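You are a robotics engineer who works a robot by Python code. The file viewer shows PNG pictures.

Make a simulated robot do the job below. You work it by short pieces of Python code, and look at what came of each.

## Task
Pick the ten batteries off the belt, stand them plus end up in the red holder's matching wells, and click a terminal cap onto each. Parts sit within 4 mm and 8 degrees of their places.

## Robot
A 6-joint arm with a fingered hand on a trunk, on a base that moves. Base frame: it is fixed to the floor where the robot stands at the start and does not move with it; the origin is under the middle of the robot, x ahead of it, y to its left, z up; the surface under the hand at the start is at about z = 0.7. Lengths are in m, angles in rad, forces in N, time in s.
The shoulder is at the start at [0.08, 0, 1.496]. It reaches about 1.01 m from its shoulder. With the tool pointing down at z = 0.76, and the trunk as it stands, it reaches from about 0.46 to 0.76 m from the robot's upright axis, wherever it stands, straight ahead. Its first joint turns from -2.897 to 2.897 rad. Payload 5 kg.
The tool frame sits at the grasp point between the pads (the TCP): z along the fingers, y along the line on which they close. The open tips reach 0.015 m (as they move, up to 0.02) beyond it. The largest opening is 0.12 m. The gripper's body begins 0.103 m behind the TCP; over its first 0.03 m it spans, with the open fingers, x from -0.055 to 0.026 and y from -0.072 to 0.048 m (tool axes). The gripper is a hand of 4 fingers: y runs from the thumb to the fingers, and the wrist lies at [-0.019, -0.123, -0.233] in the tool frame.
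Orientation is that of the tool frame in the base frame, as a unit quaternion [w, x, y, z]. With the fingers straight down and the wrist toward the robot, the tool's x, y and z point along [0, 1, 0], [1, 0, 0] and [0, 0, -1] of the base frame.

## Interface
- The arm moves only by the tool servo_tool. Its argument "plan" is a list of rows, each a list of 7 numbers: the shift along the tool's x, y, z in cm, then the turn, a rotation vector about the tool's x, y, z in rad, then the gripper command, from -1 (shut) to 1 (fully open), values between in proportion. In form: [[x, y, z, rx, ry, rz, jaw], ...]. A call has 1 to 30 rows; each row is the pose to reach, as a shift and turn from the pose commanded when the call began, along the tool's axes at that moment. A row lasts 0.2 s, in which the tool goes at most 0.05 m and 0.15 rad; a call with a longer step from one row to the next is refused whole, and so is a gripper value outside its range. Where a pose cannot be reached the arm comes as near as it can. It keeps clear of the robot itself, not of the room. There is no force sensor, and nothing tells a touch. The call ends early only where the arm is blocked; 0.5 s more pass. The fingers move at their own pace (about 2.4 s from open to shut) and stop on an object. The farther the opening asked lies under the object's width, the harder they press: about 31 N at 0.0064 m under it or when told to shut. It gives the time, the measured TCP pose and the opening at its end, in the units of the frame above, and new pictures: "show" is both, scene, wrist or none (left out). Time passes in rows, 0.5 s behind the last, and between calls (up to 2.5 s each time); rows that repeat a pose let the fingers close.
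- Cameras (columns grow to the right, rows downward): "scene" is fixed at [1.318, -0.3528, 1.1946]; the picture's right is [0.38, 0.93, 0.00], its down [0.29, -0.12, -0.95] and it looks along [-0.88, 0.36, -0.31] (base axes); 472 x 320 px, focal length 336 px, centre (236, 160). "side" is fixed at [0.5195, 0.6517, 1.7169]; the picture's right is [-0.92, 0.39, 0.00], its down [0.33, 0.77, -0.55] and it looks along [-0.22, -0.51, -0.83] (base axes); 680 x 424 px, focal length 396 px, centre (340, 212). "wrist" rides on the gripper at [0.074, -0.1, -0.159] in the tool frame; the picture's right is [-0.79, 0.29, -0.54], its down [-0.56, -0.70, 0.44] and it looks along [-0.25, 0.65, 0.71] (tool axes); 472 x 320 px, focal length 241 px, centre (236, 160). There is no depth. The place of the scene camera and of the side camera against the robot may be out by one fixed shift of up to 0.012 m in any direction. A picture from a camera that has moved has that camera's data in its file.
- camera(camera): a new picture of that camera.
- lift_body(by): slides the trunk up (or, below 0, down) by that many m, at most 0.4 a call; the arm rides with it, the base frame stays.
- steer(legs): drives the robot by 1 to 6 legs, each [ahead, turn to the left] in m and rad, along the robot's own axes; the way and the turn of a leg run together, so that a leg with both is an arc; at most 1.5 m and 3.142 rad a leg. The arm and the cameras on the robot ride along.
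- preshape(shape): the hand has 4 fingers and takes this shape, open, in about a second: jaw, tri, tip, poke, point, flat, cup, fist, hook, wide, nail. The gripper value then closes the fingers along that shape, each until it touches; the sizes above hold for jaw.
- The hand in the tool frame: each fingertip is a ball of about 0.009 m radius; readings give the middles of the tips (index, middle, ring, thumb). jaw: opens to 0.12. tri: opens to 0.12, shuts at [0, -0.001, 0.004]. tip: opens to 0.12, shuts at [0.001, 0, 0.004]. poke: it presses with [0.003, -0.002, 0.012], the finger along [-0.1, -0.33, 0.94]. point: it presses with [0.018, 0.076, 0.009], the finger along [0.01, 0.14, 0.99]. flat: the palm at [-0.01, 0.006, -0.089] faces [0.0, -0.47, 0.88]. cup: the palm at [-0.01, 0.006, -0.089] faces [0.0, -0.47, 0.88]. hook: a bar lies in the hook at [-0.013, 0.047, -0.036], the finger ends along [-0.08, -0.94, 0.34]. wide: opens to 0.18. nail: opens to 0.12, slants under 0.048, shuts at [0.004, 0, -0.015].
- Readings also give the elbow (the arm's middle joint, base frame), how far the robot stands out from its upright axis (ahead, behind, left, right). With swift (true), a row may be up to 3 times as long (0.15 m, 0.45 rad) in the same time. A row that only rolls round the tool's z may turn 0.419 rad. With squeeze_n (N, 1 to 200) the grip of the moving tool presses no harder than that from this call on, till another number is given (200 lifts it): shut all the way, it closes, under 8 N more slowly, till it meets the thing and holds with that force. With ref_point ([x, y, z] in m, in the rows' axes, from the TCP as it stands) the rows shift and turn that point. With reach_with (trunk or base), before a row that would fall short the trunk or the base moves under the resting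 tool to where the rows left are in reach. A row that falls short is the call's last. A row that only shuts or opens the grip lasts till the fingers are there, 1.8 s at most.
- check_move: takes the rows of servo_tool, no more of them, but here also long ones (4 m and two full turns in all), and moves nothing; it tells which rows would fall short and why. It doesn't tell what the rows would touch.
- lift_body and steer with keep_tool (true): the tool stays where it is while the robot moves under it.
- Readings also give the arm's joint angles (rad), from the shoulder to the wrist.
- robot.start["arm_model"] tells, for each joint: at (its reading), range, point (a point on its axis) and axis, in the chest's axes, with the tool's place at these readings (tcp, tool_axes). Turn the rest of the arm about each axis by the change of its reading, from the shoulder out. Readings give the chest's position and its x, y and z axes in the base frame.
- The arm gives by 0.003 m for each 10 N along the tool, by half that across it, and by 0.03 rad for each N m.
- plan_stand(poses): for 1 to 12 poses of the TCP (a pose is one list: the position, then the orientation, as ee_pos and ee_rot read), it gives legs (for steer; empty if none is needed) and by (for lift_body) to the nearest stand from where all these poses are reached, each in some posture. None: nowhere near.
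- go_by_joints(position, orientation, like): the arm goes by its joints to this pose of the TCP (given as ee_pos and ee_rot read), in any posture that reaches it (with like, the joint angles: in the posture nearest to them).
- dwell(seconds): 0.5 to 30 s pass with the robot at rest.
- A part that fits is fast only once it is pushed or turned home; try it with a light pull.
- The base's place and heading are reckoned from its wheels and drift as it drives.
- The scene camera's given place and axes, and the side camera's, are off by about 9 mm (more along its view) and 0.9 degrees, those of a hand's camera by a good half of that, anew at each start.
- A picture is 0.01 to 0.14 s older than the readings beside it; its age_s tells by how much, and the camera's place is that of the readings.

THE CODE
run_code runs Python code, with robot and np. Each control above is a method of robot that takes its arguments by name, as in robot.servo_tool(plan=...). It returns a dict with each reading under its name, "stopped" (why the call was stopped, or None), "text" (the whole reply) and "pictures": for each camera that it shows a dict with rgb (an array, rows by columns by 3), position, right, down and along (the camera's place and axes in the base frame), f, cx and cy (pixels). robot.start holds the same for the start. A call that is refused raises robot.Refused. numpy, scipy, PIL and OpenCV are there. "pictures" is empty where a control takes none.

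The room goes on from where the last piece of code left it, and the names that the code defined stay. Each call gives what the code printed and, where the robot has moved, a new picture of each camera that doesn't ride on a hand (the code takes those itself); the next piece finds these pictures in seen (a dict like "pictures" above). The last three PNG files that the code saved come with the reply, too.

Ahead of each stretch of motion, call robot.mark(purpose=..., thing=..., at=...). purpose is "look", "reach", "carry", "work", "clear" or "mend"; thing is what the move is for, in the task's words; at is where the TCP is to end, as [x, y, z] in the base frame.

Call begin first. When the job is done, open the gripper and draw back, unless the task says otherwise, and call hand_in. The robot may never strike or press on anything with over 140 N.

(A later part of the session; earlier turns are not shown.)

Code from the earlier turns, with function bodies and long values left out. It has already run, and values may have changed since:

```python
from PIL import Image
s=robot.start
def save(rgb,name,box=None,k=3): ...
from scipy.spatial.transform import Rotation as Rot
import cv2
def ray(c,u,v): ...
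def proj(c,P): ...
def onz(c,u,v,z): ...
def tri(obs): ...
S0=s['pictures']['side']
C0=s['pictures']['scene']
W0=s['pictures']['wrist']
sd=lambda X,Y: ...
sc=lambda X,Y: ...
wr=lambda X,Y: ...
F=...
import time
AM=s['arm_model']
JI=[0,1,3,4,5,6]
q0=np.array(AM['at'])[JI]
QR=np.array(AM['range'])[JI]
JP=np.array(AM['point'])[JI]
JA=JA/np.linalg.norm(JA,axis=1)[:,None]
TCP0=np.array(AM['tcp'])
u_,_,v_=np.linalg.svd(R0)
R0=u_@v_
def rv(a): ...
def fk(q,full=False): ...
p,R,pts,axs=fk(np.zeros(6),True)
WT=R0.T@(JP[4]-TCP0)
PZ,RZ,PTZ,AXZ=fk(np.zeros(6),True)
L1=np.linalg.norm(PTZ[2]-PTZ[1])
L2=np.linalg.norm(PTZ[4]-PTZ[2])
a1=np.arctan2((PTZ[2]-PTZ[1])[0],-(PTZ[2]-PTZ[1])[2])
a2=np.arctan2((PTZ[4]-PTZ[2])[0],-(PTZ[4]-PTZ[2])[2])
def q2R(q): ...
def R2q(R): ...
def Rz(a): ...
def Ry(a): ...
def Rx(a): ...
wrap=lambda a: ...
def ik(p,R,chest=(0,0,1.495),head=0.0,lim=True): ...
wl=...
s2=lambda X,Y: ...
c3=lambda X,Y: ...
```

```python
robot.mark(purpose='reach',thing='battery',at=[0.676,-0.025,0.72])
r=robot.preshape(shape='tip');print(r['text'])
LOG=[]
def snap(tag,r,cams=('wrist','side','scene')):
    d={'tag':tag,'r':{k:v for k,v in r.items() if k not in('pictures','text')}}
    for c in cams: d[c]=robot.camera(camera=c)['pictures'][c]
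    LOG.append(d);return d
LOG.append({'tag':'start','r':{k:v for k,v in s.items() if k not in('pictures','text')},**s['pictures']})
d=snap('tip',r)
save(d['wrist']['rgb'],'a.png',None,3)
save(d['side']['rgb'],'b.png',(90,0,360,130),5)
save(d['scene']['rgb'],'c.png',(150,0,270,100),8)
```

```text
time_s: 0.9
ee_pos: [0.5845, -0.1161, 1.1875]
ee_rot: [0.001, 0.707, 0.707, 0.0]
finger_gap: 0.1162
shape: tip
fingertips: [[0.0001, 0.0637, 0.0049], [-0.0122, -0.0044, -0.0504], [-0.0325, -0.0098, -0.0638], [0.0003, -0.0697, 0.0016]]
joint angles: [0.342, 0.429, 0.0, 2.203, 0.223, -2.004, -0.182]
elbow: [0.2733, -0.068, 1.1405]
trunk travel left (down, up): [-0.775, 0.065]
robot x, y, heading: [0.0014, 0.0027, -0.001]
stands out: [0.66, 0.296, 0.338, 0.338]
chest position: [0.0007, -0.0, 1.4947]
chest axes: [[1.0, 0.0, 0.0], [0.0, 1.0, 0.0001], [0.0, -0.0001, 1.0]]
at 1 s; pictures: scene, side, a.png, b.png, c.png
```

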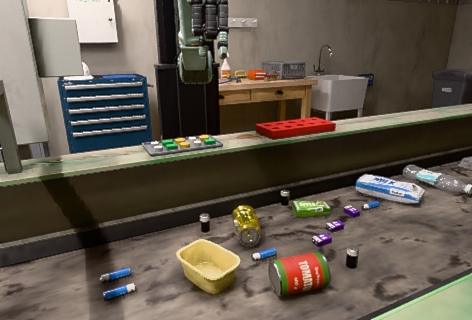

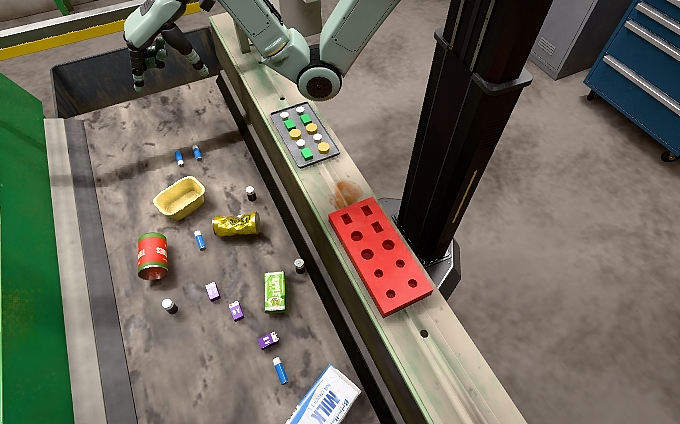

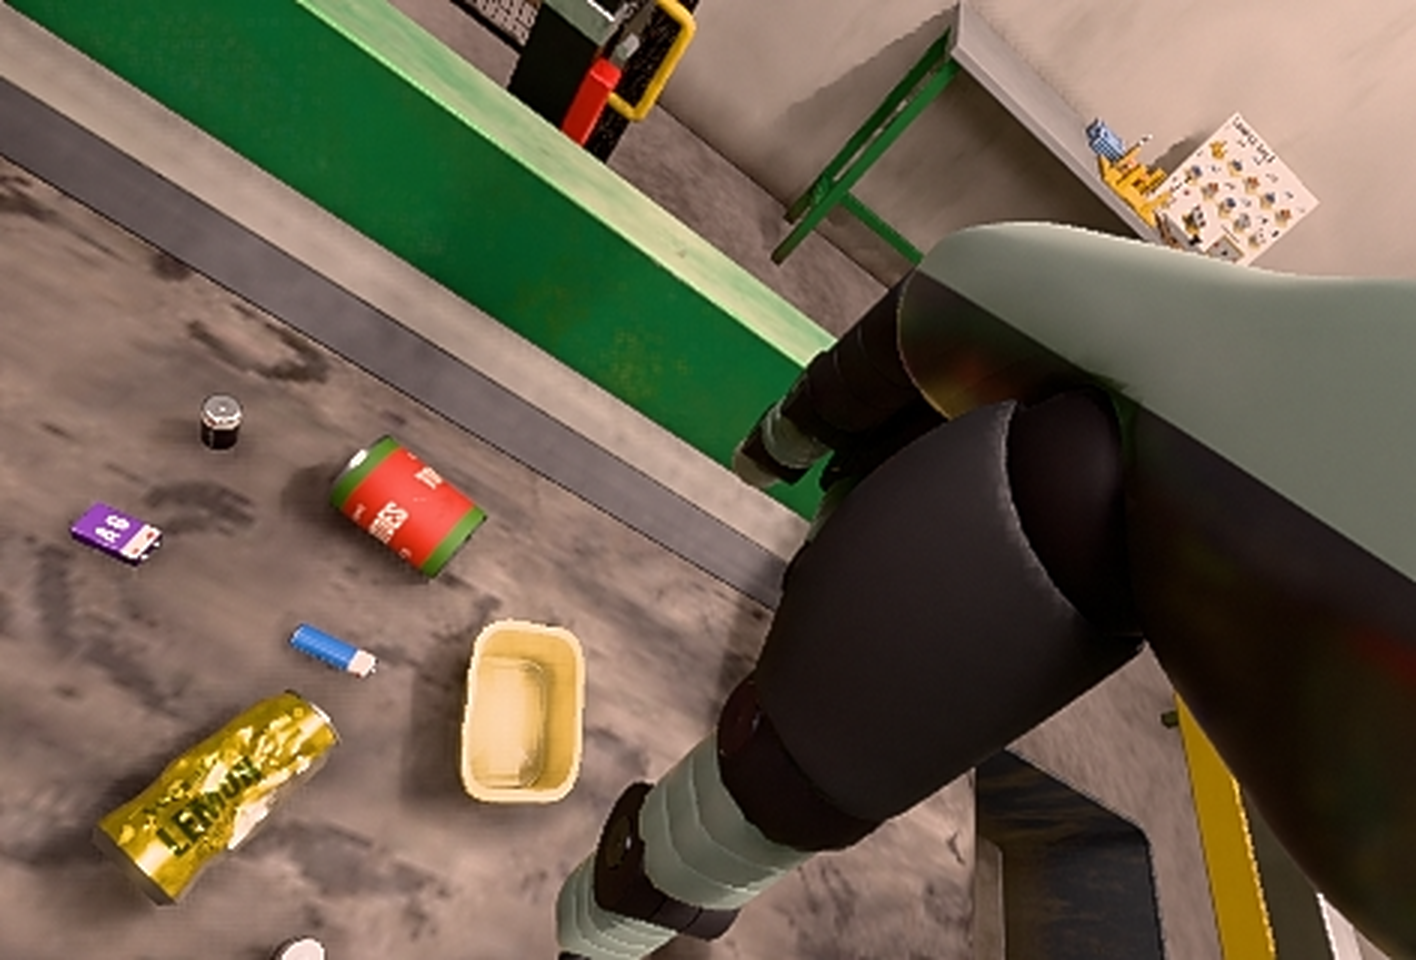

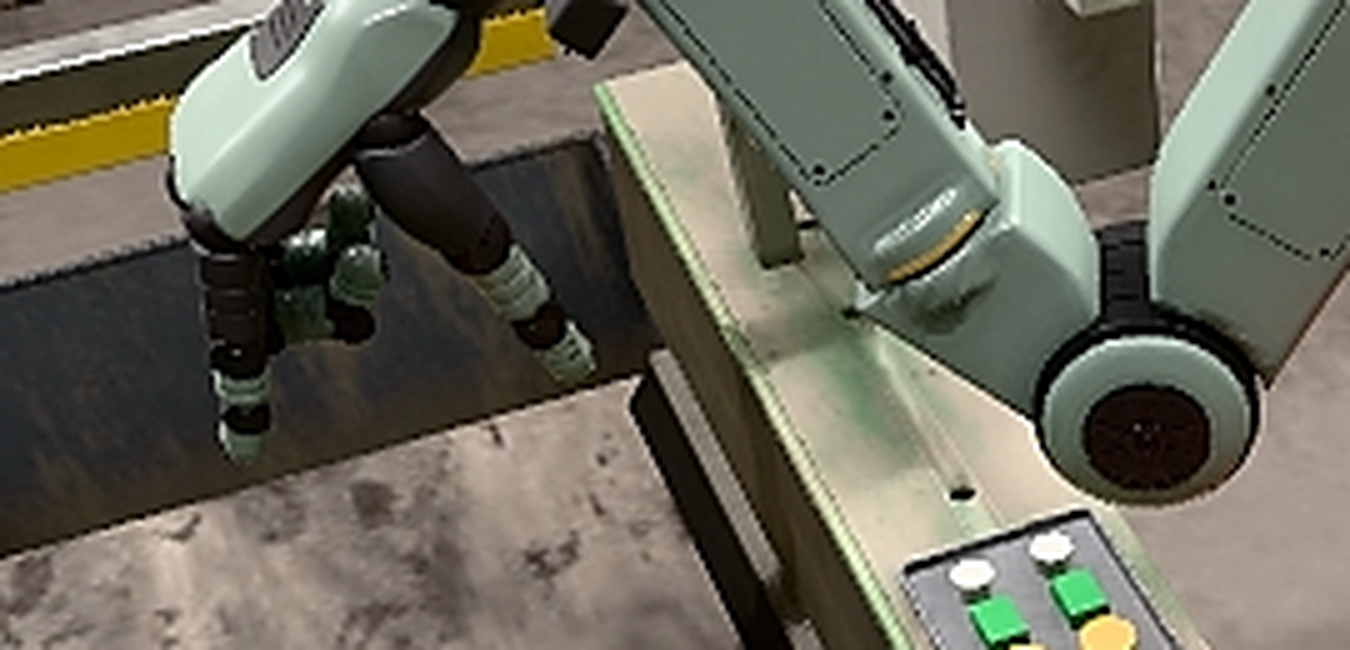

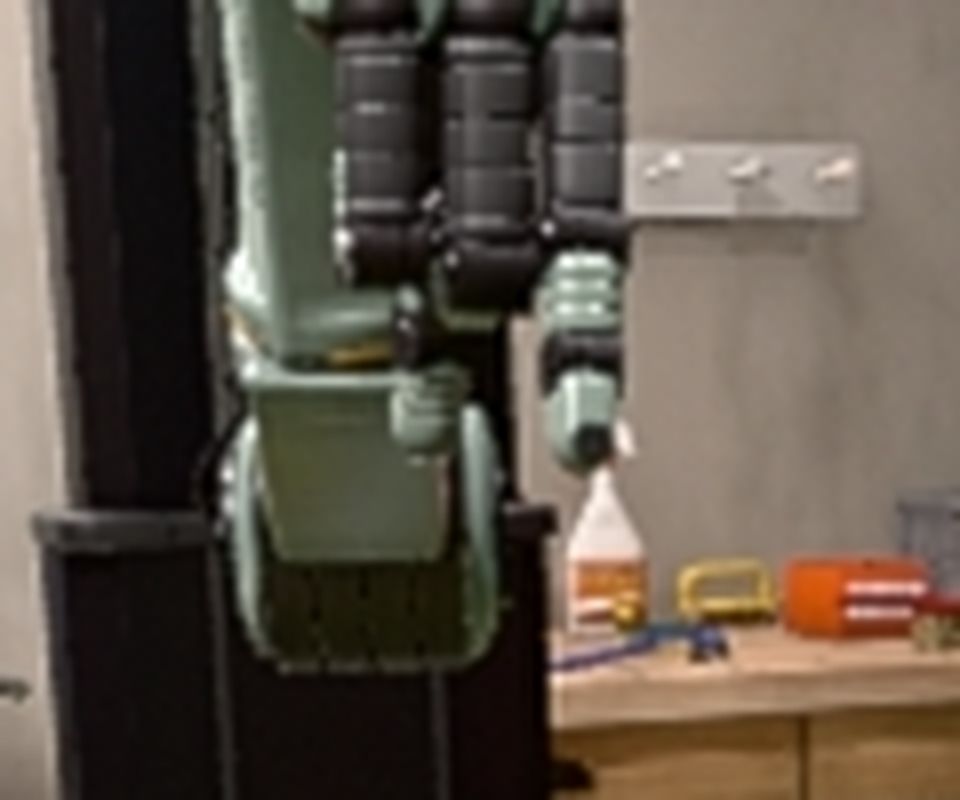

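```python
RD=np.array([[0,1,0],[1,0,0],[0,0,-1.]])
D=np.pi/180
def ori(psi,th=0,ph=0): return Rz(psi*D)@RD@Rx(ph*D)@Ry(th*D)
def seg(a,b,ra,rb,n): return [np.r_[np.array(a)*(1-t)+np.array(b)*t,ra*(1-t)+rb*t] for t in np.linspace(0,1,n)]
def hand_sph(g):
    h=g/2+0.009;S=[]
    pip=[0.004,0.036+0.45*(h-0.009),-0.04]
    S+=seg([0,h,0.005],pip,0.009,0.011,5)+seg(pip,[0.008,0.045,-0.088],0.011,0.013,4)
    tm=[0,-0.022-0.42*(h-0.009),-0.055]
    S+=seg([0,-h,0.003],tm,0.009,0.013,6)+seg(tm,[0.0,-0.015,-0.105],0.015,0.022,4)
    S+=seg([-0.013,0.042,-0.04],[-0.013,0.012,-0.034],0.011,0.01,3)+seg([-0.013,0.012,-0.034],[-0.012,-0.004,-0.05],0.01,0.009,2)+seg([-0.013,0.042,-0.04],[-0.014,0.045,-0.09],0.011,0.012,3)
    S+=seg([-0.035,0.038,-0.047],[-0.034,0.008,-0.045],0.011,0.01,3)+seg([-0.034,0.008,-0.045],[-0.0325,-0.01,-0.064],0.01,0.009,2)+seg([-0.035,0.038,-0.047],[-0.036,0.04,-0.092],0.011,0.012,3)
    for x in(-0.038,-0.015,0.007): S+=seg([x,0.03,-0.10],[x,-0.045,-0.145],0.022,0.025,4)
    S+=seg([-0.019,-0.06,-0.15],WT,0.036,0.05,4)
    S+=seg([0.078,-0.108,-0.168],[0.01,-0.09,-0.18],0.026,0.015,3)
    return np.array(S)
def arm_sph(q,chest,head=0):
    p,R,pts,axs=fk(q,True);H=Rz(head);pts=pts@H.T+np.array(chest)
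    sh,el,fo,wrs=pts[1],pts[2],pts[3],pts[4]
    fa=(wrs-fo)/np.linalg.norm(wrs-fo);up=axs[1]@H.T
    ua=Rz(head-q[0])@Ry(-q[1])@np.array([0,0,-1.])
    return np.array(seg(sh+ua*0.15,sh+ua*0.35,0.06,0.055,4)+[np.r_[el,0.058]]+seg(fo-fa*0.04,wrs,0.055,0.05,6))
def sbox(P,c,h,yaw=0):
    d=np.abs((P[:,:3]-np.array(c))@Rz(yaw))-np.array(h)
    return np.linalg.norm(np.maximum(d,0),axis=1)+np.minimum(d.max(1),0)-P[:,3]
def scap(P,a,b,r):
    a=np.array(a);b=np.array(b);t=np.clip((P[:,:3]-a)@(b-a)/((b-a)@(b-a)),0,1)
    return np.linalg.norm(P[:,:3]-a-t[:,None]*(b-a),axis=1)-r-P[:,3]
YAW=0.052
ENV={'ledge':('b',[0.293,0,0.6],[0.088,2,0.313],YAW),'skirt':('b',[0.40,0,0.6],[0.033,2,0.16],YAW),'far':('b',[1.1,0,0.6],[0.11,2,0.35],YAW),
'post':('b',[0.335,-0.60,1.3],[0.03,0.03,0.5],YAW),'holder':('b',[0.28,0.303,0.93],[0.06,0.135,0.017],YAW),'tray':('b',[0.299,-0.122,0.915],[0.06,0.118,0.014],YAW),
'tub':('b',[0.684,-0.175,0.73],[0.072,0.045,0.033],-0.37),'can':('c',[0.595,-0.042,0.735],[0.515,-0.013,0.735],0.036),'tom':('c',[0.79,-0.045,0.745],[0.80,0.02,0.745],0.045),
'apple':('b',[0.517,0.214,0.72],[0.028,0.056,0.022],-0.3),'milk':('b',[0.52,0.56,0.73],[0.115,0.045,0.045],0.5)}
def clear(P,skip=()):
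    out={}
    for k,e in ENV.items():
        if k in skip: continue
        out[k]=(sbox(P,*e[1:]) if e[0]=='b' else scap(P,*e[1:])).min()
    return out
def evalpose(p,R,chest,g=0.04,head=0,skip=(),br=None):
    hs=hand_sph(g);hs=np.c_[hs[:,:3]@R.T+p,hs[:,3]];best=None
    for q in ik(p,R,chest,head):
        if br is not None and np.sign(q[4])!=br: continue
        A=arm_sph(q,chest,head)
        c=clear(A,skip);ca=min(c.values())
        tc=np.array(chest)+Rz(head)@np.array([-0.05,0,-0.7])
        tr=sbox(np.r_[A[3:],hs],tc,[0.09,0.11,0.7],head).min()
        m=min((q-QR[:,0]).min(),(QR[:,1]-q).min(),abs(q[4])-0.15,q[2]-0.35)
        sc_=min(m/0.15,ca/0.03,tr/0.03)
        if best is None or sc_>best[0]: best=(sc_,q,ca,tr,m)
    return best
def handclear(p,R,g=0.04,skip=()):
    hs=hand_sph(g);hs=np.c_[hs[:,:3]@R.T+p,hs[:,3]];c=clear(hs,skip);k=min(c,key=c.get);return k,round(c[k],3),round((hs[6:,2]-hs[6:,3]).min(),3)
PK={'A1':([0.669,-0.36,0.72],[(0,-t) for t in(35,45,55)]),'A2':([0.608,-0.375,0.72],[(0,t) for t in(30,45)]),'A3':([0.676,-0.03,0.72],[(0,t) for t in(20,30,45)]),'A4':([0.572,0.405,0.725],[(0,t) for t in(30,45)]),
'N1':([0.676,0.14,0.725],[(0,t) for t in(30,45)]),'N2':([0.629,0.22,0.725],[(0,t) for t in(30,45)]),'N3':([0.572,0.33,0.725],[(90,-t) for t in(35,45,55)]+[(-90,t) for t in(30,45)]),
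'C1':([0.488,-0.117,0.748],[(a,0) for a in(-90,-60,-30,0,30,60,90)]),'C2':([0.436,0.175,0.75],[(a,0) for a in(-90,-75,-60,60,75,90)]),'C3':([0.785,0.148,0.75],[(a,0) for a in(0,20)])}
for k,(p,os_) in PK.items():
    for o in os_: print(k,o,handclear(np.array(p),ori(*o)),end=' ');b=evalpose(np.array(p),ori(*o),(0,0,1.495));print(b and (round(b[0],2),b[1].round(2),round(b[2],3)))
```

```text
A1 (0, -35) ('tub', np.float64(0.038), np.float64(0.709)) None
A1 (0, -45) ('tub', np.float64(0.019), np.float64(0.709)) None
A1 (0, -55) ('tub', np.float64(0.016), np.float64(0.709)) None
A2 (0, 30) ('ledge', np.float64(0.027), np.float64(0.708)) None
A2 (0, 45) ('ledge', np.float64(0.025), np.float64(0.709)) None
A3 (0, 20) ('can', np.float64(0.005), np.float64(0.708)) (np.float64(0.59), array([ 0.26,  0.52,  0.44,  0.92, -0.56, -0.85]), np.float64(0.063))
A3 (0, 30) ('can', np.float64(0.005), np.float64(0.708)) None
A3 (0, 45) ('tub', np.float64(-0.015), np.float64(0.709)) None
A4 (0, 30) ('ledge', np.float64(0.032), np.float64(0.713)) (np.float64(1.07), array([ 2.51, -0.94,  0.59,  0.08, -0.46, -2.41]), np.float64(0.032))
A4 (0, 45) ('apple', np.float64(0.029), np.float64(0.714)) None
N1 (0, 30) ('tom', np.float64(0.045), np.float64(0.713)) (np.float64(0.48), array([-0.01,  0.49,  0.42,  1.14, -0.44, -0.76]), np.float64(0.059))
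N1 (0, 45) ('can', np.float64(0.031), np.float64(0.714)) None
N2 (0, 30) ('apple', np.float64(0.04), np.float64(0.713)) (np.float64(0.52), array([-0.2 ,  0.3 ,  0.76,  0.78, -0.4 , -0.25]), np.float64(0.016))
N2 (0, 45) ('apple', np.float64(0.04), np.float64(0.714)) None
N3 (90, -35) ('ledge', np.float64(0.016), np.float64(0.714)) (np.float64(0.75), array([ 2.64, -1.04,  0.87, -0.49, -0.7 ,  2.39]), np.float64(0.035))
N3 (90, -45) ('ledge', np.float64(0.001), np.float64(0.714)) (np.float64(0.02), array([ 2.6 , -0.98,  0.85, -0.3 , -0.84,  2.16]), np.float64(0.001))
N3 (90, -55) ('skirt', np.float64(-0.029), np.float64(0.714)) (np.float64(-0.97), array([ 2.56, -0.88,  0.74, -0.17, -0.96,  2.  ]), np.float64(-0.029))
N3 (-90, 30) ('apple', np.float64(0.009), np.float64(0.713)) None
N3 (-90, 45) ('ledge', np.float64(-0.014), np.float64(0.714)) None
C1 (-90, 0) ('skirt', np.float64(0.026), np.float64(0.736)) (np.float64(0.24), array([-0.02,  0.06,  1.29, -0.66, -1.41,  1.71]), np.float64(0.024))
C1 (-60, 0) ('ledge', np.float64(0.008), np.float64(0.736)) (np.float64(-1.47), array([ 0.06, -0.08,  1.46, -0.61, -1.07,  1.2 ]), np.float64(0.012))
C1 (-30, 0) ('ledge', np.float64(-0.015), np.float64(0.736)) (np.float64(-2.26), array([ 0.24, -0.16,  1.53, -0.24, -0.76,  0.41]), np.float64(0.004))
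C1 (0, 0) ('ledge', np.float64(-0.023), np.float64(0.736)) (np.float64(-1.74), array([ 0.45, -0.12,  1.49,  0.37, -0.81, -0.62]), np.float64(0.002))
C1 (30, 0) ('tray', np.float64(-0.029), np.float64(0.736)) (np.float64(-0.41), array([ 0.56,  0.01,  1.36,  0.63, -1.12, -1.3 ]), np.float64(0.009))
C1 (60, 0) ('ledge', np.float64(-0.023), np.float64(0.736)) (np.float64(0.78), array([ 0.57,  0.18,  1.14,  0.66, -1.4 , -1.76]), np.float64(0.023))
C1 (90, 0) ('ledge', np.float64(-0.009), np.float64(0.736)) (np.float64(1.72), array([ 0.51,  0.36,  0.87,  0.55, -1.59, -2.17]), np.float64(0.051))
C2 (-90, 0) ('skirt', np.float64(0.002), np.float64(0.738)) (np.float64(0.34), array([-0.72,  0.23,  1.08,  2.67,  1.75, -0.83]), np.float64(0.01))
C2 (-75, 0) ('ledge', np.float64(-0.009), np.float64(0.738)) (np.float64(-0.08), array([-0.76,  0.15,  1.19,  2.58,  1.67, -1.04]), np.float64(-0.002))
C2 (-60, 0) ('ledge', np.float64(-0.023), np.float64(0.738)) (np.float64(-0.35), array([-0.77,  0.06,  1.3 ,  2.52,  1.55, -1.25]), np.float64(-0.011))
C2 (60, 0) ('ledge', np.float64(-0.021), np.float64(0.738)) (np.float64(-1.85), array([-0.19, -0.12,  1.5 ,  0.57, -1.  , -1.08]), np.float64(0.021))
C2 (75, 0) ('ledge', np.float64(-0.021), np.float64(0.738)) (np.float64(-1.01), array([-0.15, -0.04,  1.42,  0.64, -1.17, -1.36]), np.float64(0.029))
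C2 (90, 0) ('ledge', np.float64(-0.021), np.float64(0.738)) (np.float64(-0.07), array([-0.14,  0.04,  1.33,  0.66, -1.33, -1.59]), np.float64(0.033))
C3 (0, 0) ('tom', np.float64(0.051), np.float64(0.738)) None
C3 (20, 0) ('tom', np.float64(0.056), np.float64(0.738)) None
at 1 s; pictures: none, as the robot has not moved
```

```python
import os,re;print(os.cpu_count())
ST=r
CMD=[np.array(r['ee_pos']),ori(0)]
def torow(p,R,g,base=None):
    p0,Rb=base or CMD
    return [float(x) for x in np.r_[Rb.T@(np.array(p)-p0)*100,Rot.from_matrix(Rb.T@R).as_rotvec(),g]]
def fkw(q,chest=(0,0,1.495),head=0):
    p,R=fk(q);return Rz(head)@p+np.array(chest),Rz(head)@R
qs=np.array([0.342,0.429,2.203,0.223,-2.004,-0.182])
for q1 in(0,-0.4,-0.8,-1.2,-1.57,-2.0):
    qa=np.array([q1,0.4,1.7,0,-1.3,0]);qb=np.array([q1,-0.8,2.3,0,-1.3,0])
    Q=[qs+(qa-qs)*t for t in np.linspace(0,1,6)[1:]]+[qa+(qb-qa)*t for t in np.linspace(0,1,25)[1:]]
    t=robot.check_move(plan=[torow(*fkw(q),1) for q in Q])['text'].split('\n')[0]
    m=re.search(r'row[s]? (\d+)',t)
    print(q1,t[:170],Q[int(m.group(1))-1].round(2) if m else '')
```

```text
2
0 would fall short: row 20, 21, 22, 23, 24, 25, 26, 27, 28, 29 (row 20: the arm would meet the robot's body; short by 0.026 m and 0.017 rad; no clear posture reaches the la [ 0.   -0.35  2.07  0.   -1.3   0.  ]
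-0.4 would fall short: row 19, 20, 21, 22, 23, 24, 25, 26, 27, 28, 29 (row 19: the arm would meet the robot's body; short by 0.011 m and 0.017 rad; no clear posture reaches th [-0.4  -0.3   2.05  0.   -1.3   0.  ]
-0.8 would fall short: row 20, 21, 22, 23, 24, 25, 26, 27, 28, 29 (row 20: the arm would meet the robot's body; short by 0.012 m and 0.017 rad; no clear posture reaches the la [-0.8  -0.35  2.07  0.   -1.3   0.  ]
-1.2 every row is in reach 
-1.57 every row is in reach 
-2.0 would fall short: row 22, 23, 24, 25, 26, 27, 28, 29 (row 22: the arm would meet the robot's body; short by 0.01 m and 0.017 rad; another posture of the arm reaches the l [-2.   -0.45  2.12  0.   -1.3   0.  ]
at 1 s; pictures: scene, side
```

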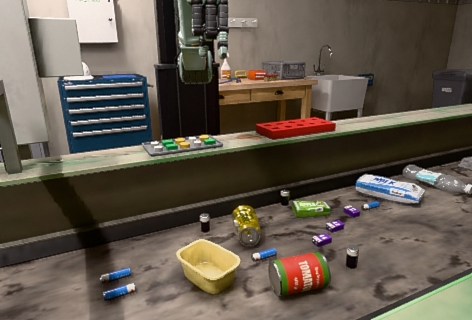

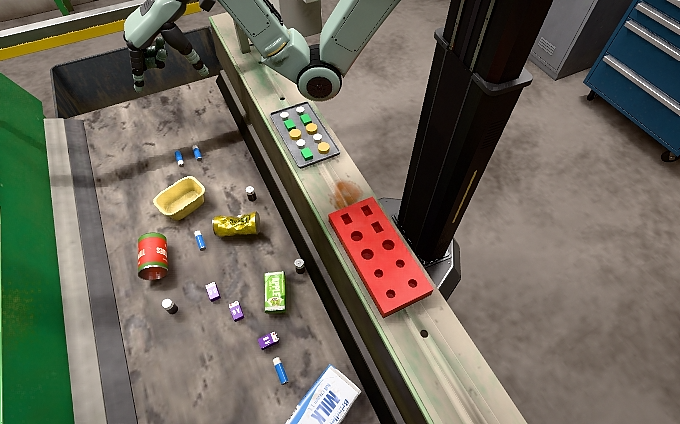

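```python
def vRz(a):
    c,s_=np.cos(a),np.sin(a);z=0*a;return np.stack([np.stack([c,-s_,z],-1),np.stack([s_,c,z],-1),np.stack([z,z,z+1],-1)],-2)
def vRy(a):
    c,s_=np.cos(a),np.sin(a);z=0*a;return np.stack([np.stack([c,z,s_],-1),np.stack([z,z+1,z],-1),np.stack([-s_,z,c],-1)],-2)
def envd(S,keys=None):
    sh=S.shape[:-1];P=S.reshape(-1,4);d=np.full(len(P),9.)
    for k,e in ENV.items():
        if keys and k not in keys: continue
        d=np.minimum(d,sbox(P,*e[1:]) if e[0]=='b' else scap(P,*e[1:]))
    return d.reshape(sh)
def veval(P,R,chest,head=0.,sg=1):
    # P (N,3) R (N,3,3) chest (N,3) or (3,)
    H=Rz(head);chest=np.broadcast_to(np.array(chest,float),P.shape)
    p=(P-chest)@H;Rl=H.T@R
    w=p+Rl@WT-np.array([0.08,0,0]);az=np.arctan2(w[:,1],w[:,0]);rr=np.hypot(w[:,0],w[:,1]);d=np.hypot(rr,w[:,2])
    c=(d*d-L1*L1-L2*L2)/(2*L1*L2);e=np.arccos(np.clip(c,-1,1));q4=e-(a2-a1)
    q2=np.arctan2(rr,-w[:,2])-np.arctan2(L2*np.sin(e),L1+L2*np.cos(e))-a1
    F=vRz(az)@vRy(-(q2+q4));M=F.transpose(0,2,1)@Rl@RZ.T
    b=np.arccos(np.clip(M[:,2,2],-1,1));al=np.arctan2(sg*M[:,1,2],sg*M[:,0,2]);ga=np.arctan2(sg*M[:,2,1],-sg*M[:,2,0])
    Q=np.stack([-az,q2,q4,-al,-sg*b,-ga],1)
    m=np.minimum(np.minimum((Q-QR[:,0]).min(1),(QR[:,1]-Q).min(1)),np.minimum(b-0.15,q4-0.33));m=np.where(c>1,-0.2-(d-L1-L2)*10,m)
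    U=vRz(az)@vRy(-q2);sh=np.array([0.08,0,0]);ua=-U[:,:,2];el=sh+U@np.array([0.0387,0,-0.407]);fa=-F[:,:,2];wr_=w+sh
    C=np.stack([sh+ua*0.28,sh+ua*0.35,el]+[wr_-fa*t for t in(0.27,0.2,0.13,0.065,0)],1)
    rad=np.array([0.055,0.055,0.058,0.055,0.052,0.05,0.05,0.05])
    Sl=np.concatenate([C,np.broadcast_to(rad[None,:,None],C.shape[:2]+(1,))],2)
    tr=sbox(Sl.reshape(-1,4),[-0.165,0,-0.7],[0.1,0.11,0.7]).reshape(C.shape[:2]).min(1)
    Sw=Sl.copy();Sw[:,:,:3]=C@H.T+chest[:,None]
    ca=envd(Sw[:,:7],('ledge','holder','tray','post','bats')).min(1)
    return Q,m,ca,tr
def vhand(P,R,g,keys=None,first=0):
    hs=hand_sph(g)[first:];C=np.einsum('nij,kj->nki',R,hs[:,:3])+P[:,None]
    S=np.concatenate([C,np.broadcast_to(hs[None,:,3:],C.shape[:2]+(1,))],2)
    return envd(S,keys).min(1)
WELL={k:onz(*sd(X,Y),0.945) for k,(X,Y) in wl.items()}
BAT={'A1':([0.669,-0.366,0.72],90),'A2':([0.608,-0.369,0.72],-90),'A3':([0.676,-0.025,0.72],-90),'A4':([0.5715,0.409,0.725],-90),'N1':([0.676,0.145,0.725],-90),'N2':([0.629,0.225,0.725],-90),'N3':([0.576,0.33,0.725],180),
'C1':([0.488,-0.117,0.748],None),'C2':([0.436,0.175,0.75],None),'C3':([0.785,0.148,0.75],None)}
def pickopts(k):
    c,bd=BAT[k];o=[]
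    if bd is None:
        for psi in range(-120,121,15):
            for th in range(-45,46,15): o.append((psi,th,th))
    else:
        for t in(10,20,30,40,45): o.append((wrap((bd+90)*D)/D,t,t-90))
        for t in(30,40,45,55): o.append((wrap((bd-90)*D)/D,-t,90-t))
    P=np.tile(c,(len(o),1));R=np.array([ori(a,b) for a,b,_ in o]);h=vhand(P,R,0.04)
    ok=h>0.0
    return [x for x,y in zip(o,ok) if y],P[ok],R[ok],h[ok]
def placeopts(k,th):
    ws=[w for w in WELL if w[0]==k[0].lower()];o=[]
    for w in ws:
        for psi in([93,-87] if k[0]=='N' else range(-165,181,15)): o.append((w,psi))
    P=np.array([WELL[w]+[0,0,0.018] for w,_ in o]);R=np.array([ori(a,th) for _,a in o]);h=vhand(P,R,0.025)
    ok=h>0.003
    return [x for x,y in zip(o,ok) if y],P[ok],R[ok],h[ok]
PO={k:pickopts(k) for k in BAT}
PL={}
for k in BAT:
    for o in PO[k][0]:
        if (k[0],o[2]) not in PL: PL[(k[0],o[2])]=placeopts(k,o[2])
print({k:len(v[0]) for k,v in PO.items()},{k:len(v[0]) for k,v in PL.items()})
ZS=np.arange(1.2,1.561,0.04)
def score(P,R,bx,by,head,zs=ZS):
    n=len(P);ch=np.c_[np.full(n*len(zs),bx),np.full(n*len(zs),by),np.repeat(zs,n)]
    Q,m,ca,tr=veval(np.tile(P,(len(zs),1)),np.tile(R,(len(zs),1,1)),ch,head)
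    return np.minimum(np.minimum(m/0.12,ca/0.03),(tr+0.005)/0.03).reshape(len(zs),n),Q.reshape(len(zs),n,6)
def stand(bx,by,head=0,verbose=False):
    pls={key:score(v[1],v[2],bx,by,head)[0] if len(v[0]) else np.full((len(ZS),1),-9) for key,v in PL.items()};res={}
    for k in BAT:
        o,P,R,h=PO[k];sp=score(P,R,bx,by,head)[0]
        tot=[min(sp[:,i].max(),pls[(k[0],x[2])].max(),0.5+h[i]/0.02) for i,x in enumerate(o)];i=int(np.argmax(tot));res[k]=tot[i]
        if verbose:
            print(k)
            for i in np.argsort(tot)[::-1][:5]:
                pl=pls[(k[0],o[i][2])];print('   ',o[i],round(tot[i],2),'h',h[i].round(3),'z',ZS[sp[:,i]>0.7].round(2),'place ok z',ZS[pl.max(1)>0.7].round(2),sorted({PL[(k[0],o[i][2])][0][j][1] for j in np.where(pl.max(0)>0.7)[0]}))
    return res
t0=time.time()
for bx in(0.05,0,-0.05,-0.1,-0.15,-0.2):
    for by in(-0.2,-0.1,0,0.1,0.2):
        res=stand(bx,by);print(bx,by,' '.join(f'{k}:{v:5.1f}' for k,v in res.items()))
print(time.time()-t0)
```

```text
{'A1': 9, 'A2': 9, 'A3': 3, 'A4': 9, 'N1': 6, 'N2': 8, 'N3': 7, 'C1': 47, 'C2': 4, 'C3': 105} {('A', -80): 62, ('A', -70): 82, ('A', -60): 96, ('A', -50): 96, ('A', -45): 96, ('A', 60): 32, ('A', 50): 96, ('A', 45): 96, ('A', 35): 0, ('N', -80): 6, ('N', -70): 6, ('N', -60): 6, ('N', -50): 6, ('N', -45): 6, ('N', 60): 3, ('N', 50): 6, ('N', 45): 6, ('C', -45): 72, ('C', -30): 0, ('C', -15): 0, ('C', 0): 0, ('C', 15): 0, ('C', 45): 72, ('C', 30): 0}
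0.05 -0.2 A1:  1.5 A2:  1.1 A3:  0.8 A4:  0.0 N1:  2.4 N2:  1.5 N3:  1.0 C1:  1.5 C2: -9.0 C3:  1.5
0.05 -0.1 A1:  1.0 A2:  0.7 A3:  0.8 A4:  1.1 N1:  2.1 N2:  2.0 N3:  0.7 C1:  1.7 C2: -9.0 C3:  2.0
0.05 0 A1:  0.8 A2:  0.9 A3:  0.8 A4:  1.1 N1:  2.1 N2:  1.5 N3:  1.0 C1:  1.9 C2: -9.0 C3:  1.8
0.05 0.1 A1:  0.8 A2:  0.4 A3:  0.8 A4:  1.0 N1:  1.2 N2:  0.6 N3: -0.1 C1:  2.1 C2: -9.0 C3:  2.3
0.05 0.2 A1:  0.3 A2: -2.8 A3:  0.8 A4:  0.7 N1: -0.2 N2: -0.2 N3: -0.6 C1:  1.3 C2: -9.0 C3:  2.0
0 -0.2 A1:  1.1 A2:  0.9 A3:  0.8 A4: -0.5 N1:  1.9 N2:  1.2 N3:  0.6 C1:  0.9 C2: -9.0 C3:  1.2
0 -0.1 A1:  1.3 A2:  0.9 A3:  0.8 A4:  0.3 N1:  2.2 N2:  1.6 N3:  0.8 C1:  1.0 C2: -9.0 C3:  1.7
0 0 A1:  1.4 A2:  0.7 A3:  0.8 A4:  0.5 N1:  1.8 N2:  1.6 N3: -0.1 C1:  1.7 C2: -9.0 C3:  2.0
0 0.1 A1:  0.4 A2:  0.4 A3:  0.8 A4:  0.7 N1:  1.7 N2:  1.3 N3:  1.2 C1:  1.8 C2: -9.0 C3:  1.9
0 0.2 A1:  0.4 A2: -4.9 A3:  0.8 A4:  0.8 N1:  0.4 N2:  0.4 N3:  0.3 C1:  1.4 C2: -9.0 C3:  1.3
-0.05 -0.2 A1:  0.8 A2:  0.7 A3:  0.8 A4: -0.3 N1:  1.2 N2:  0.9 N3:  0.4 C1:  0.4 C2: -9.0 C3:  0.7
-0.05 -0.1 A1:  1.3 A2:  0.6 A3:  0.8 A4:  0.0 N1:  1.9 N2:  1.3 N3:  0.5 C1:  0.5 C2: -9.0 C3:  1.0
-0.05 0 A1:  0.9 A2:  0.1 A3:  0.8 A4:  0.1 N1:  1.5 N2:  1.3 N3: -0.2 C1:  1.5 C2: -9.0 C3:  1.4
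-0.05 0.1 A1:  0.4 A2: -0.7 A3:  0.8 A4:  0.3 N1:  1.4 N2:  1.2 N3:  0.2 C1:  1.5 C2: -9.0 C3:  1.3
-0.05 0.2 A1: -0.2 A2: -7.1 A3:  0.4 A4:  0.5 N1:  1.0 N2:  1.0 N3:  1.0 C1:  1.2 C2: -9.0 C3:  1.1
-0.1 -0.2 A1:  0.7 A2:  0.6 A3:  0.8 A4: -1.3 N1:  0.6 N2:  0.7 N3:  0.4 C1:  0.6 C2: -9.0 C3: -0.1
-0.1 -0.1 A1: -0.0 A2:  0.2 A3:  0.8 A4: -0.2 N1:  0.6 N2:  1.2 N3:  0.3 C1:  0.5 C2: -9.0 C3:  0.2
-0.1 0 A1: -0.1 A2:  0.2 A3:  0.8 A4: -0.1 N1:  1.1 N2:  1.1 N3: -0.0 C1:  0.8 C2: -9.0 C3:  1.0
-0.1 0.1 A1: -0.5 A2: -3.6 A3:  0.4 A4:  0.4 N1: -0.8 N2: -0.8 N3:  0.4 C1:  0.7 C2: -9.0 C3:  0.9
-0.1 0.2 A1: -2.7 A2: -9.5 A3:  0.6 A4:  0.2 N1:  1.2 N2:  0.8 N3:  0.9 C1:  0.8 C2: -9.0 C3:  0.3
-0.15 -0.2 A1: -0.3 A2:  0.1 A3:  0.1 A4: -1.4 N1:  0.0 N2:  0.2 N3: -0.1 C1:  0.0 C2: -9.0 C3: -3.4
-0.15 -0.1 A1:  0.4 A2:  0.3 A3:  0.5 A4: -0.9 N1:  0.6 N2:  0.4 N3: -0.5 C1:  0.3 C2: -9.0 C3:  0.0
-0.15 0 A1: -0.9 A2: -0.1 A3:  0.3 A4: -0.0 N1: -0.2 N2: -0.3 N3: -0.1 C1:  0.6 C2: -9.0 C3:  0.3
-0.15 0.1 A1: -2.0 A2: -6.4 A3:  0.2 A4: -0.3 N1: -0.6 N2: -0.6 N3: -0.4 C1:  0.6 C2: -9.0 C3:  0.4
-0.15 0.2 A1: -5.9 A2:-12.1 A3:  0.0 A4: -0.0 N1:  0.4 N2:  0.4 N3:  0.0 C1:  0.1 C2: -9.0 C3:  0.1
-0.2 -0.2 A1: -0.9 A2:  0.3 A3: -0.3 A4: -4.3 N1: -2.4 N2: -1.0 N3: -0.9 C1: -0.5 C2: -9.0 C3: -6.9
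-0.2 -0.1 A1: -1.3 A2:  0.1 A3: -0.7 A4: -1.3 N1: -0.5 N2:  0.3 N3: -0.7 C1: -0.3 C2: -9.0 C3: -4.2
-0.2 0 A1: -2.6 A2: -4.4 A3: -0.2 A4: -0.7 N1:  0.1 N2:  0.4 N3: -0.9 C1:  0.2 C2: -9.0 C3: -2.5
-0.2 0.1 A1: -5.4 A2: -9.3 A3: -0.7 A4: -0.2 N1:  0.0 N2:  0.0 N3: -0.6 C1:  0.1 C2: -9.0 C3: -1.9
-0.2 0.2 A1: -9.0 A2:-14.8 A3: -3.5 A4: -0.1 N1: -0.1 N2:  0.4 N3: -0.7 C1: -0.4 C2: -9.0 C3: -1.7
5.1373796463012695
at 1 s; pictures: none, as the robot has not moved
```

```python
ENV['holder']=('b',[0.28,0.303,0.928],[0.06,0.135,0.017],YAW)
def placeopts(k,th):
    ws=[w for w in WELL if w[0]==k[0].lower()];o=[]
    for w in ws:
        for psi in([93,-87] if k[0]=='N' else range(-165,181,15)): o.append((w,psi))
    P=np.array([WELL[w]+[0,0,0.021] for w,_ in o]);R=np.array([ori(a,th) for _,a in o]);h=vhand(P,R,0.025)
    ok=h>0.003
    return [x for x,y in zip(o,ok) if y],P[ok],R[ok],h[ok]
PL={key:placeopts(key[0],key[1]) for key in PL}
res=stand(0,0,0,True)
```

```text
A1
    (0.0, -30, 60) 1.39 h 0.052 z [1.44] place ok z [1.2  1.24 1.28 1.32 1.36 1.4  1.44 1.48 1.52 1.56] [-60, -45, -30, -15, 0, 15, 30, 45, 60, 75, 90, 105]
    (0.0, -45, 45) 0.92 h 0.019 z [1.44] place ok z [1.28 1.32 1.36 1.4  1.44 1.48 1.52 1.56] [-60, -45, -30, -15, 0, 15, 30, 45, 60, 75, 90, 105, 120, 135]
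    (0.0, -40, 50) 0.86 h 0.028 z [1.44] place ok z [1.24 1.28 1.32 1.36 1.4  1.44 1.48 1.52 1.56] [-60, -45, -30, -15, 0, 15, 30, 45, 60, 75, 90, 105, 120]
    (0.0, -55, 35) -0.66 h 0.014 z [] place ok z [1.28 1.32 1.36 1.4  1.44 1.48 1.52 1.56] [-60, -45, -30, -15, 0, 15, 30, 45, 60, 75, 90, 105, 120, 135]
    (-180.0, 30, -60) -5.95 h 0.04 z [] place ok z [1.2  1.24 1.28 1.32 1.36 1.4  1.44 1.48 1.52 1.56] [-165, 15, 30, 45, 60, 75, 90, 105, 120, 135, 150, 165, 180]
A2
    (0.0, 10, -80) 0.73 h 0.038 z [1.4] place ok z [1.2  1.24 1.28 1.32 1.36 1.4  1.44 1.48 1.52 1.56] [-165, 30, 45, 60, 75, 90, 105, 120]
    (0.0, 20, -70) -0.23 h 0.032 z [] place ok z [1.2  1.24 1.28 1.32 1.36 1.4  1.44 1.48 1.52 1.56] [30, 45, 60, 75, 90, 105, 120, 135, 180]
    (0.0, 30, -60) -0.65 h 0.028 z [] place ok z [1.2  1.24 1.28 1.32 1.36 1.4  1.44 1.48 1.52 1.56] [-165, 15, 30, 45, 60, 75, 90, 105, 120, 135, 150, 165, 180]
    (0.0, 40, -50) -1.73 h 0.026 z [] place ok z [1.2  1.24 1.28 1.32 1.36 1.4  1.44 1.48 1.52 1.56] [-165, 15, 30, 45, 60, 75, 90, 105, 120, 135, 150, 165, 180]
    (0.0, 45, -45) -2.1 h 0.025 z [] place ok z [1.24 1.28 1.32 1.36 1.4  1.44 1.48 1.52 1.56] [-165, 15, 30, 45, 60, 75, 90, 105, 120, 135, 150, 165, 180]
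A3
    (0.0, 10, -80) 0.84 h 0.007 z [1.48] place ok z [1.2  1.24 1.28 1.32 1.36 1.4  1.44 1.48 1.52 1.56] [-165, 30, 45, 60, 75, 90, 105, 120]
    (0.0, 20, -70) 0.8 h 0.006 z [1.48] place ok z [1.2  1.24 1.28 1.32 1.36 1.4  1.44 1.48 1.52 1.56] [30, 45, 60, 75, 90, 105, 120, 135, 180]
    (0.0, 30, -60) 0.53 h 0.005 z [] place ok z [1.2  1.24 1.28 1.32 1.36 1.4  1.44 1.48 1.52 1.56] [-165, 15, 30, 45, 60, 75, 90, 105, 120, 135, 150, 165, 180]
A4
    (0.0, 10, -80) 0.56 h 0.044 z [] place ok z [1.2  1.24 1.28 1.32 1.36 1.4  1.44 1.48 1.52 1.56] [-165, 30, 45, 60, 75, 90, 105, 120]
    (-180.0, -40, 50) 0.25 h 0.068 z [] place ok z [1.24 1.28 1.32 1.36 1.4  1.44 1.48 1.52 1.56] [-60, -45, -30, -15, 0, 15, 30, 45, 60, 75, 90, 105, 120]
    (-180.0, -30, 60) 0.2 h 0.077 z [] place ok z [1.2  1.24 1.28 1.32 1.36 1.4  1.44 1.48 1.52 1.56] [-60, -45, -30, -15, 0, 15, 30, 45, 60, 75, 90, 105]
    (0.0, 20, -70) 0.03 h 0.037 z [] place ok z [1.2  1.24 1.28 1.32 1.36 1.4  1.44 1.48 1.52 1.56] [30, 45, 60, 75, 90, 105, 120, 135, 180]
    (-180.0, -45, 45) -0.29 h 0.059 z [] place ok z [1.28 1.32 1.36 1.4  1.44 1.48 1.52 1.56] [-60, -45, -30, -15, 0, 15, 30, 45, 60, 75, 90, 105, 120, 135]
N1
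    (0.0, 10, -80) 1.76 h 0.065 z [1.44 1.48 1.52] place ok z [1.36 1.4  1.44 1.48 1.52 1.56] [93]
    (0.0, 20, -70) 1.54 h 0.057 z [1.48] place ok z [1.4  1.44 1.48 1.52 1.56] [93]
    (0.0, 30, -60) 1.42 h 0.046 z [1.48] place ok z [1.4  1.44 1.48 1.52 1.56] [93]
    (0.0, 45, -45) 0.21 h 0.033 z [] place ok z [1.48 1.52 1.56] [93]
    (0.0, 40, -50) 0.07 h 0.037 z [] place ok z [1.44 1.48 1.52 1.56] [93]
N2
    (0.0, 10, -80) 1.68 h 0.038 z [1.48 1.52] place ok z [1.36 1.4  1.44 1.48 1.52 1.56] [93]
    (0.0, 20, -70) 1.27 h 0.039 z [1.48 1.52] place ok z [1.4  1.44 1.48 1.52 1.56] [93]
    (0.0, 30, -60) 1.18 h 0.039 z [1.52] place ok z [1.4  1.44 1.48 1.52 1.56] [93]
    (0.0, 40, -50) 0.03 h 0.038 z [] place ok z [1.44 1.48 1.52 1.56] [93]
    (0.0, 45, -45) -0.04 h 0.038 z [] place ok z [1.48 1.52 1.56] [93]
N3
    (90.0, -30, 60) 0.03 h 0.029 z [1.52] place ok z [] []
    (-90.0, 20, -70) -0.09 h 0.015 z [] place ok z [1.4  1.44 1.48 1.52 1.56] [93]
    (90.0, -40, 50) -0.11 h 0.013 z [] place ok z [] []
    (-90.0, 10, -80) -0.2 h 0.022 z [] place ok z [1.36 1.4  1.44 1.48 1.52 1.56] [93]
    (90.0, -45, 45) -0.61 h 0.003 z [] place ok z [] []
C1
    (-90, -15, -15) 2.28 h 0.036 z [1.48 1.52 1.56] place ok z [1.36 1.4  1.44 1.48 1.52 1.56] [-15, 0, 15, 30, 45, 60, 75, 90, 105, 120, 135, 150]
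    (-90, -30, -30) 2.24 h 0.035 z [1.44 1.48] place ok z [1.36 1.4  1.44 1.48 1.52 1.56] [0, 15, 30, 45, 60, 75, 90, 120, 135, 150, 165]
    (-75, -30, -30) 2.11 h 0.032 z [1.48 1.52] place ok z [1.36 1.4  1.44 1.48 1.52 1.56] [0, 15, 30, 45, 60, 75, 90, 120, 135, 150, 165]
    (-75, -15, -15) 2.09 h 0.033 z [1.48 1.52 1.56] place ok z [1.36 1.4  1.44 1.48 1.52 1.56] [-15, 0, 15, 30, 45, 60, 75, 90, 105, 120, 135, 150]
    (-105, -15, -15) 1.98 h 0.03 z [1.44 1.48 1.52] place ok z [1.36 1.4  1.44 1.48 1.52 1.56] [-15, 0, 15, 30, 45, 60, 75, 90, 105, 120, 135, 150]
C2
    (-90, 0, 0) 0.58 h 0.002 z [1.56] place ok z [1.36 1.4  1.44 1.48 1.52 1.56] [-30, -15, 0, 15, 30, 45, 60, 75, 90, 105, 120, 135]
    (90, 15, 15) 0.54 h 0.001 z [1.48 1.52 1.56] place ok z [1.4  1.44 1.48 1.52 1.56] [-45, -30, -15, 0, 15, 30, 45, 60, 75, 90, 105, 120]
    (-90, -15, -15) 0.51 h 0.0 z [1.48 1.52] place ok z [1.36 1.4  1.44 1.48 1.52 1.56] [-15, 0, 15, 30, 45, 60, 75, 90, 105, 120, 135, 150]
    (90, 30, 30) 0.5 h 0.0 z [1.44 1.48] place ok z [1.36 1.4  1.44 1.48 1.52 1.56] [-60, -45, -30, -15, 0, 45, 60, 75, 90, 105]
C3
    (15, 0, 0) 2.71 h 0.054 z [1.36 1.4 ] place ok z [1.36 1.4  1.44 1.48 1.52 1.56] [-30, -15, 0, 15, 30, 45, 60, 75, 90, 105, 120, 135]
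    (-15, 0, 0) 2.64 h 0.044 z [1.36 1.4 ] place ok z [1.36 1.4  1.44 1.48 1.52 1.56] [-30, -15, 0, 15, 30, 45, 60, 75, 90, 105, 120, 135]
    (45, -15, -15) 2.6 h 0.059 z [1.36 1.4 ] place ok z [1.36 1.4  1.44 1.48 1.52 1.56] [-15, 0, 15, 30, 45, 60, 75, 90, 105, 120, 135, 150]
    (15, -15, -15) 2.59 h 0.069 z [1.36 1.4 ] place ok z [1.36 1.4  1.44 1.48 1.52 1.56] [-15, 0, 15, 30, 45, 60, 75, 90, 105, 120, 135, 150]
    (0, 0, 0) 2.57 h 0.051 z [1.36 1.4 ] place ok z [1.36 1.4  1.44 1.48 1.52 1.56] [-30, -15, 0, 15, 30, 45, 60, 75, 90, 105, 120, 135]
at 1 s; pictures: none, as the robot has not moved
```

```python
def bil(img,uv):
    m=(uv-0.5).astype(np.float32)
    if m.ndim==2: return cv2.remap(img,m[None,:,0].copy(),m[None,:,1].copy(),cv2.INTER_LINEAR,borderMode=cv2.BORDER_REPLICATE)[0]
    return cv2.remap(img,m[...,0].copy(),m[...,1].copy(),cv2.INTER_CUBIC,borderMode=cv2.BORDER_CONSTANT)
def ortho(c,z,xr,yr,res):
    # picture: up = +x, left = +y
    xs=np.arange(xr[1],xr[0],-res)-res/2;ys=np.arange(yr[1],yr[0],-res)-res/2
    X,Y=np.meshgrid(xs,ys,indexing='ij');P=np.stack([X,Y,0*X+z],-1)
    uv=proj(c,P);uv[(P-np.array(c['position']))@np.array(c['along'])<0.02]=-100
    return bil(c['rgb'],uv)
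ims=[ortho(c,0.708,(0.4,0.95),(-0.55,0.55),0.001) for c in(S0,C0,W0)]
Image.fromarray(np.concatenate(ims,0)).save('a.png')
```

```text
at 1 s; pictures: a.png
```

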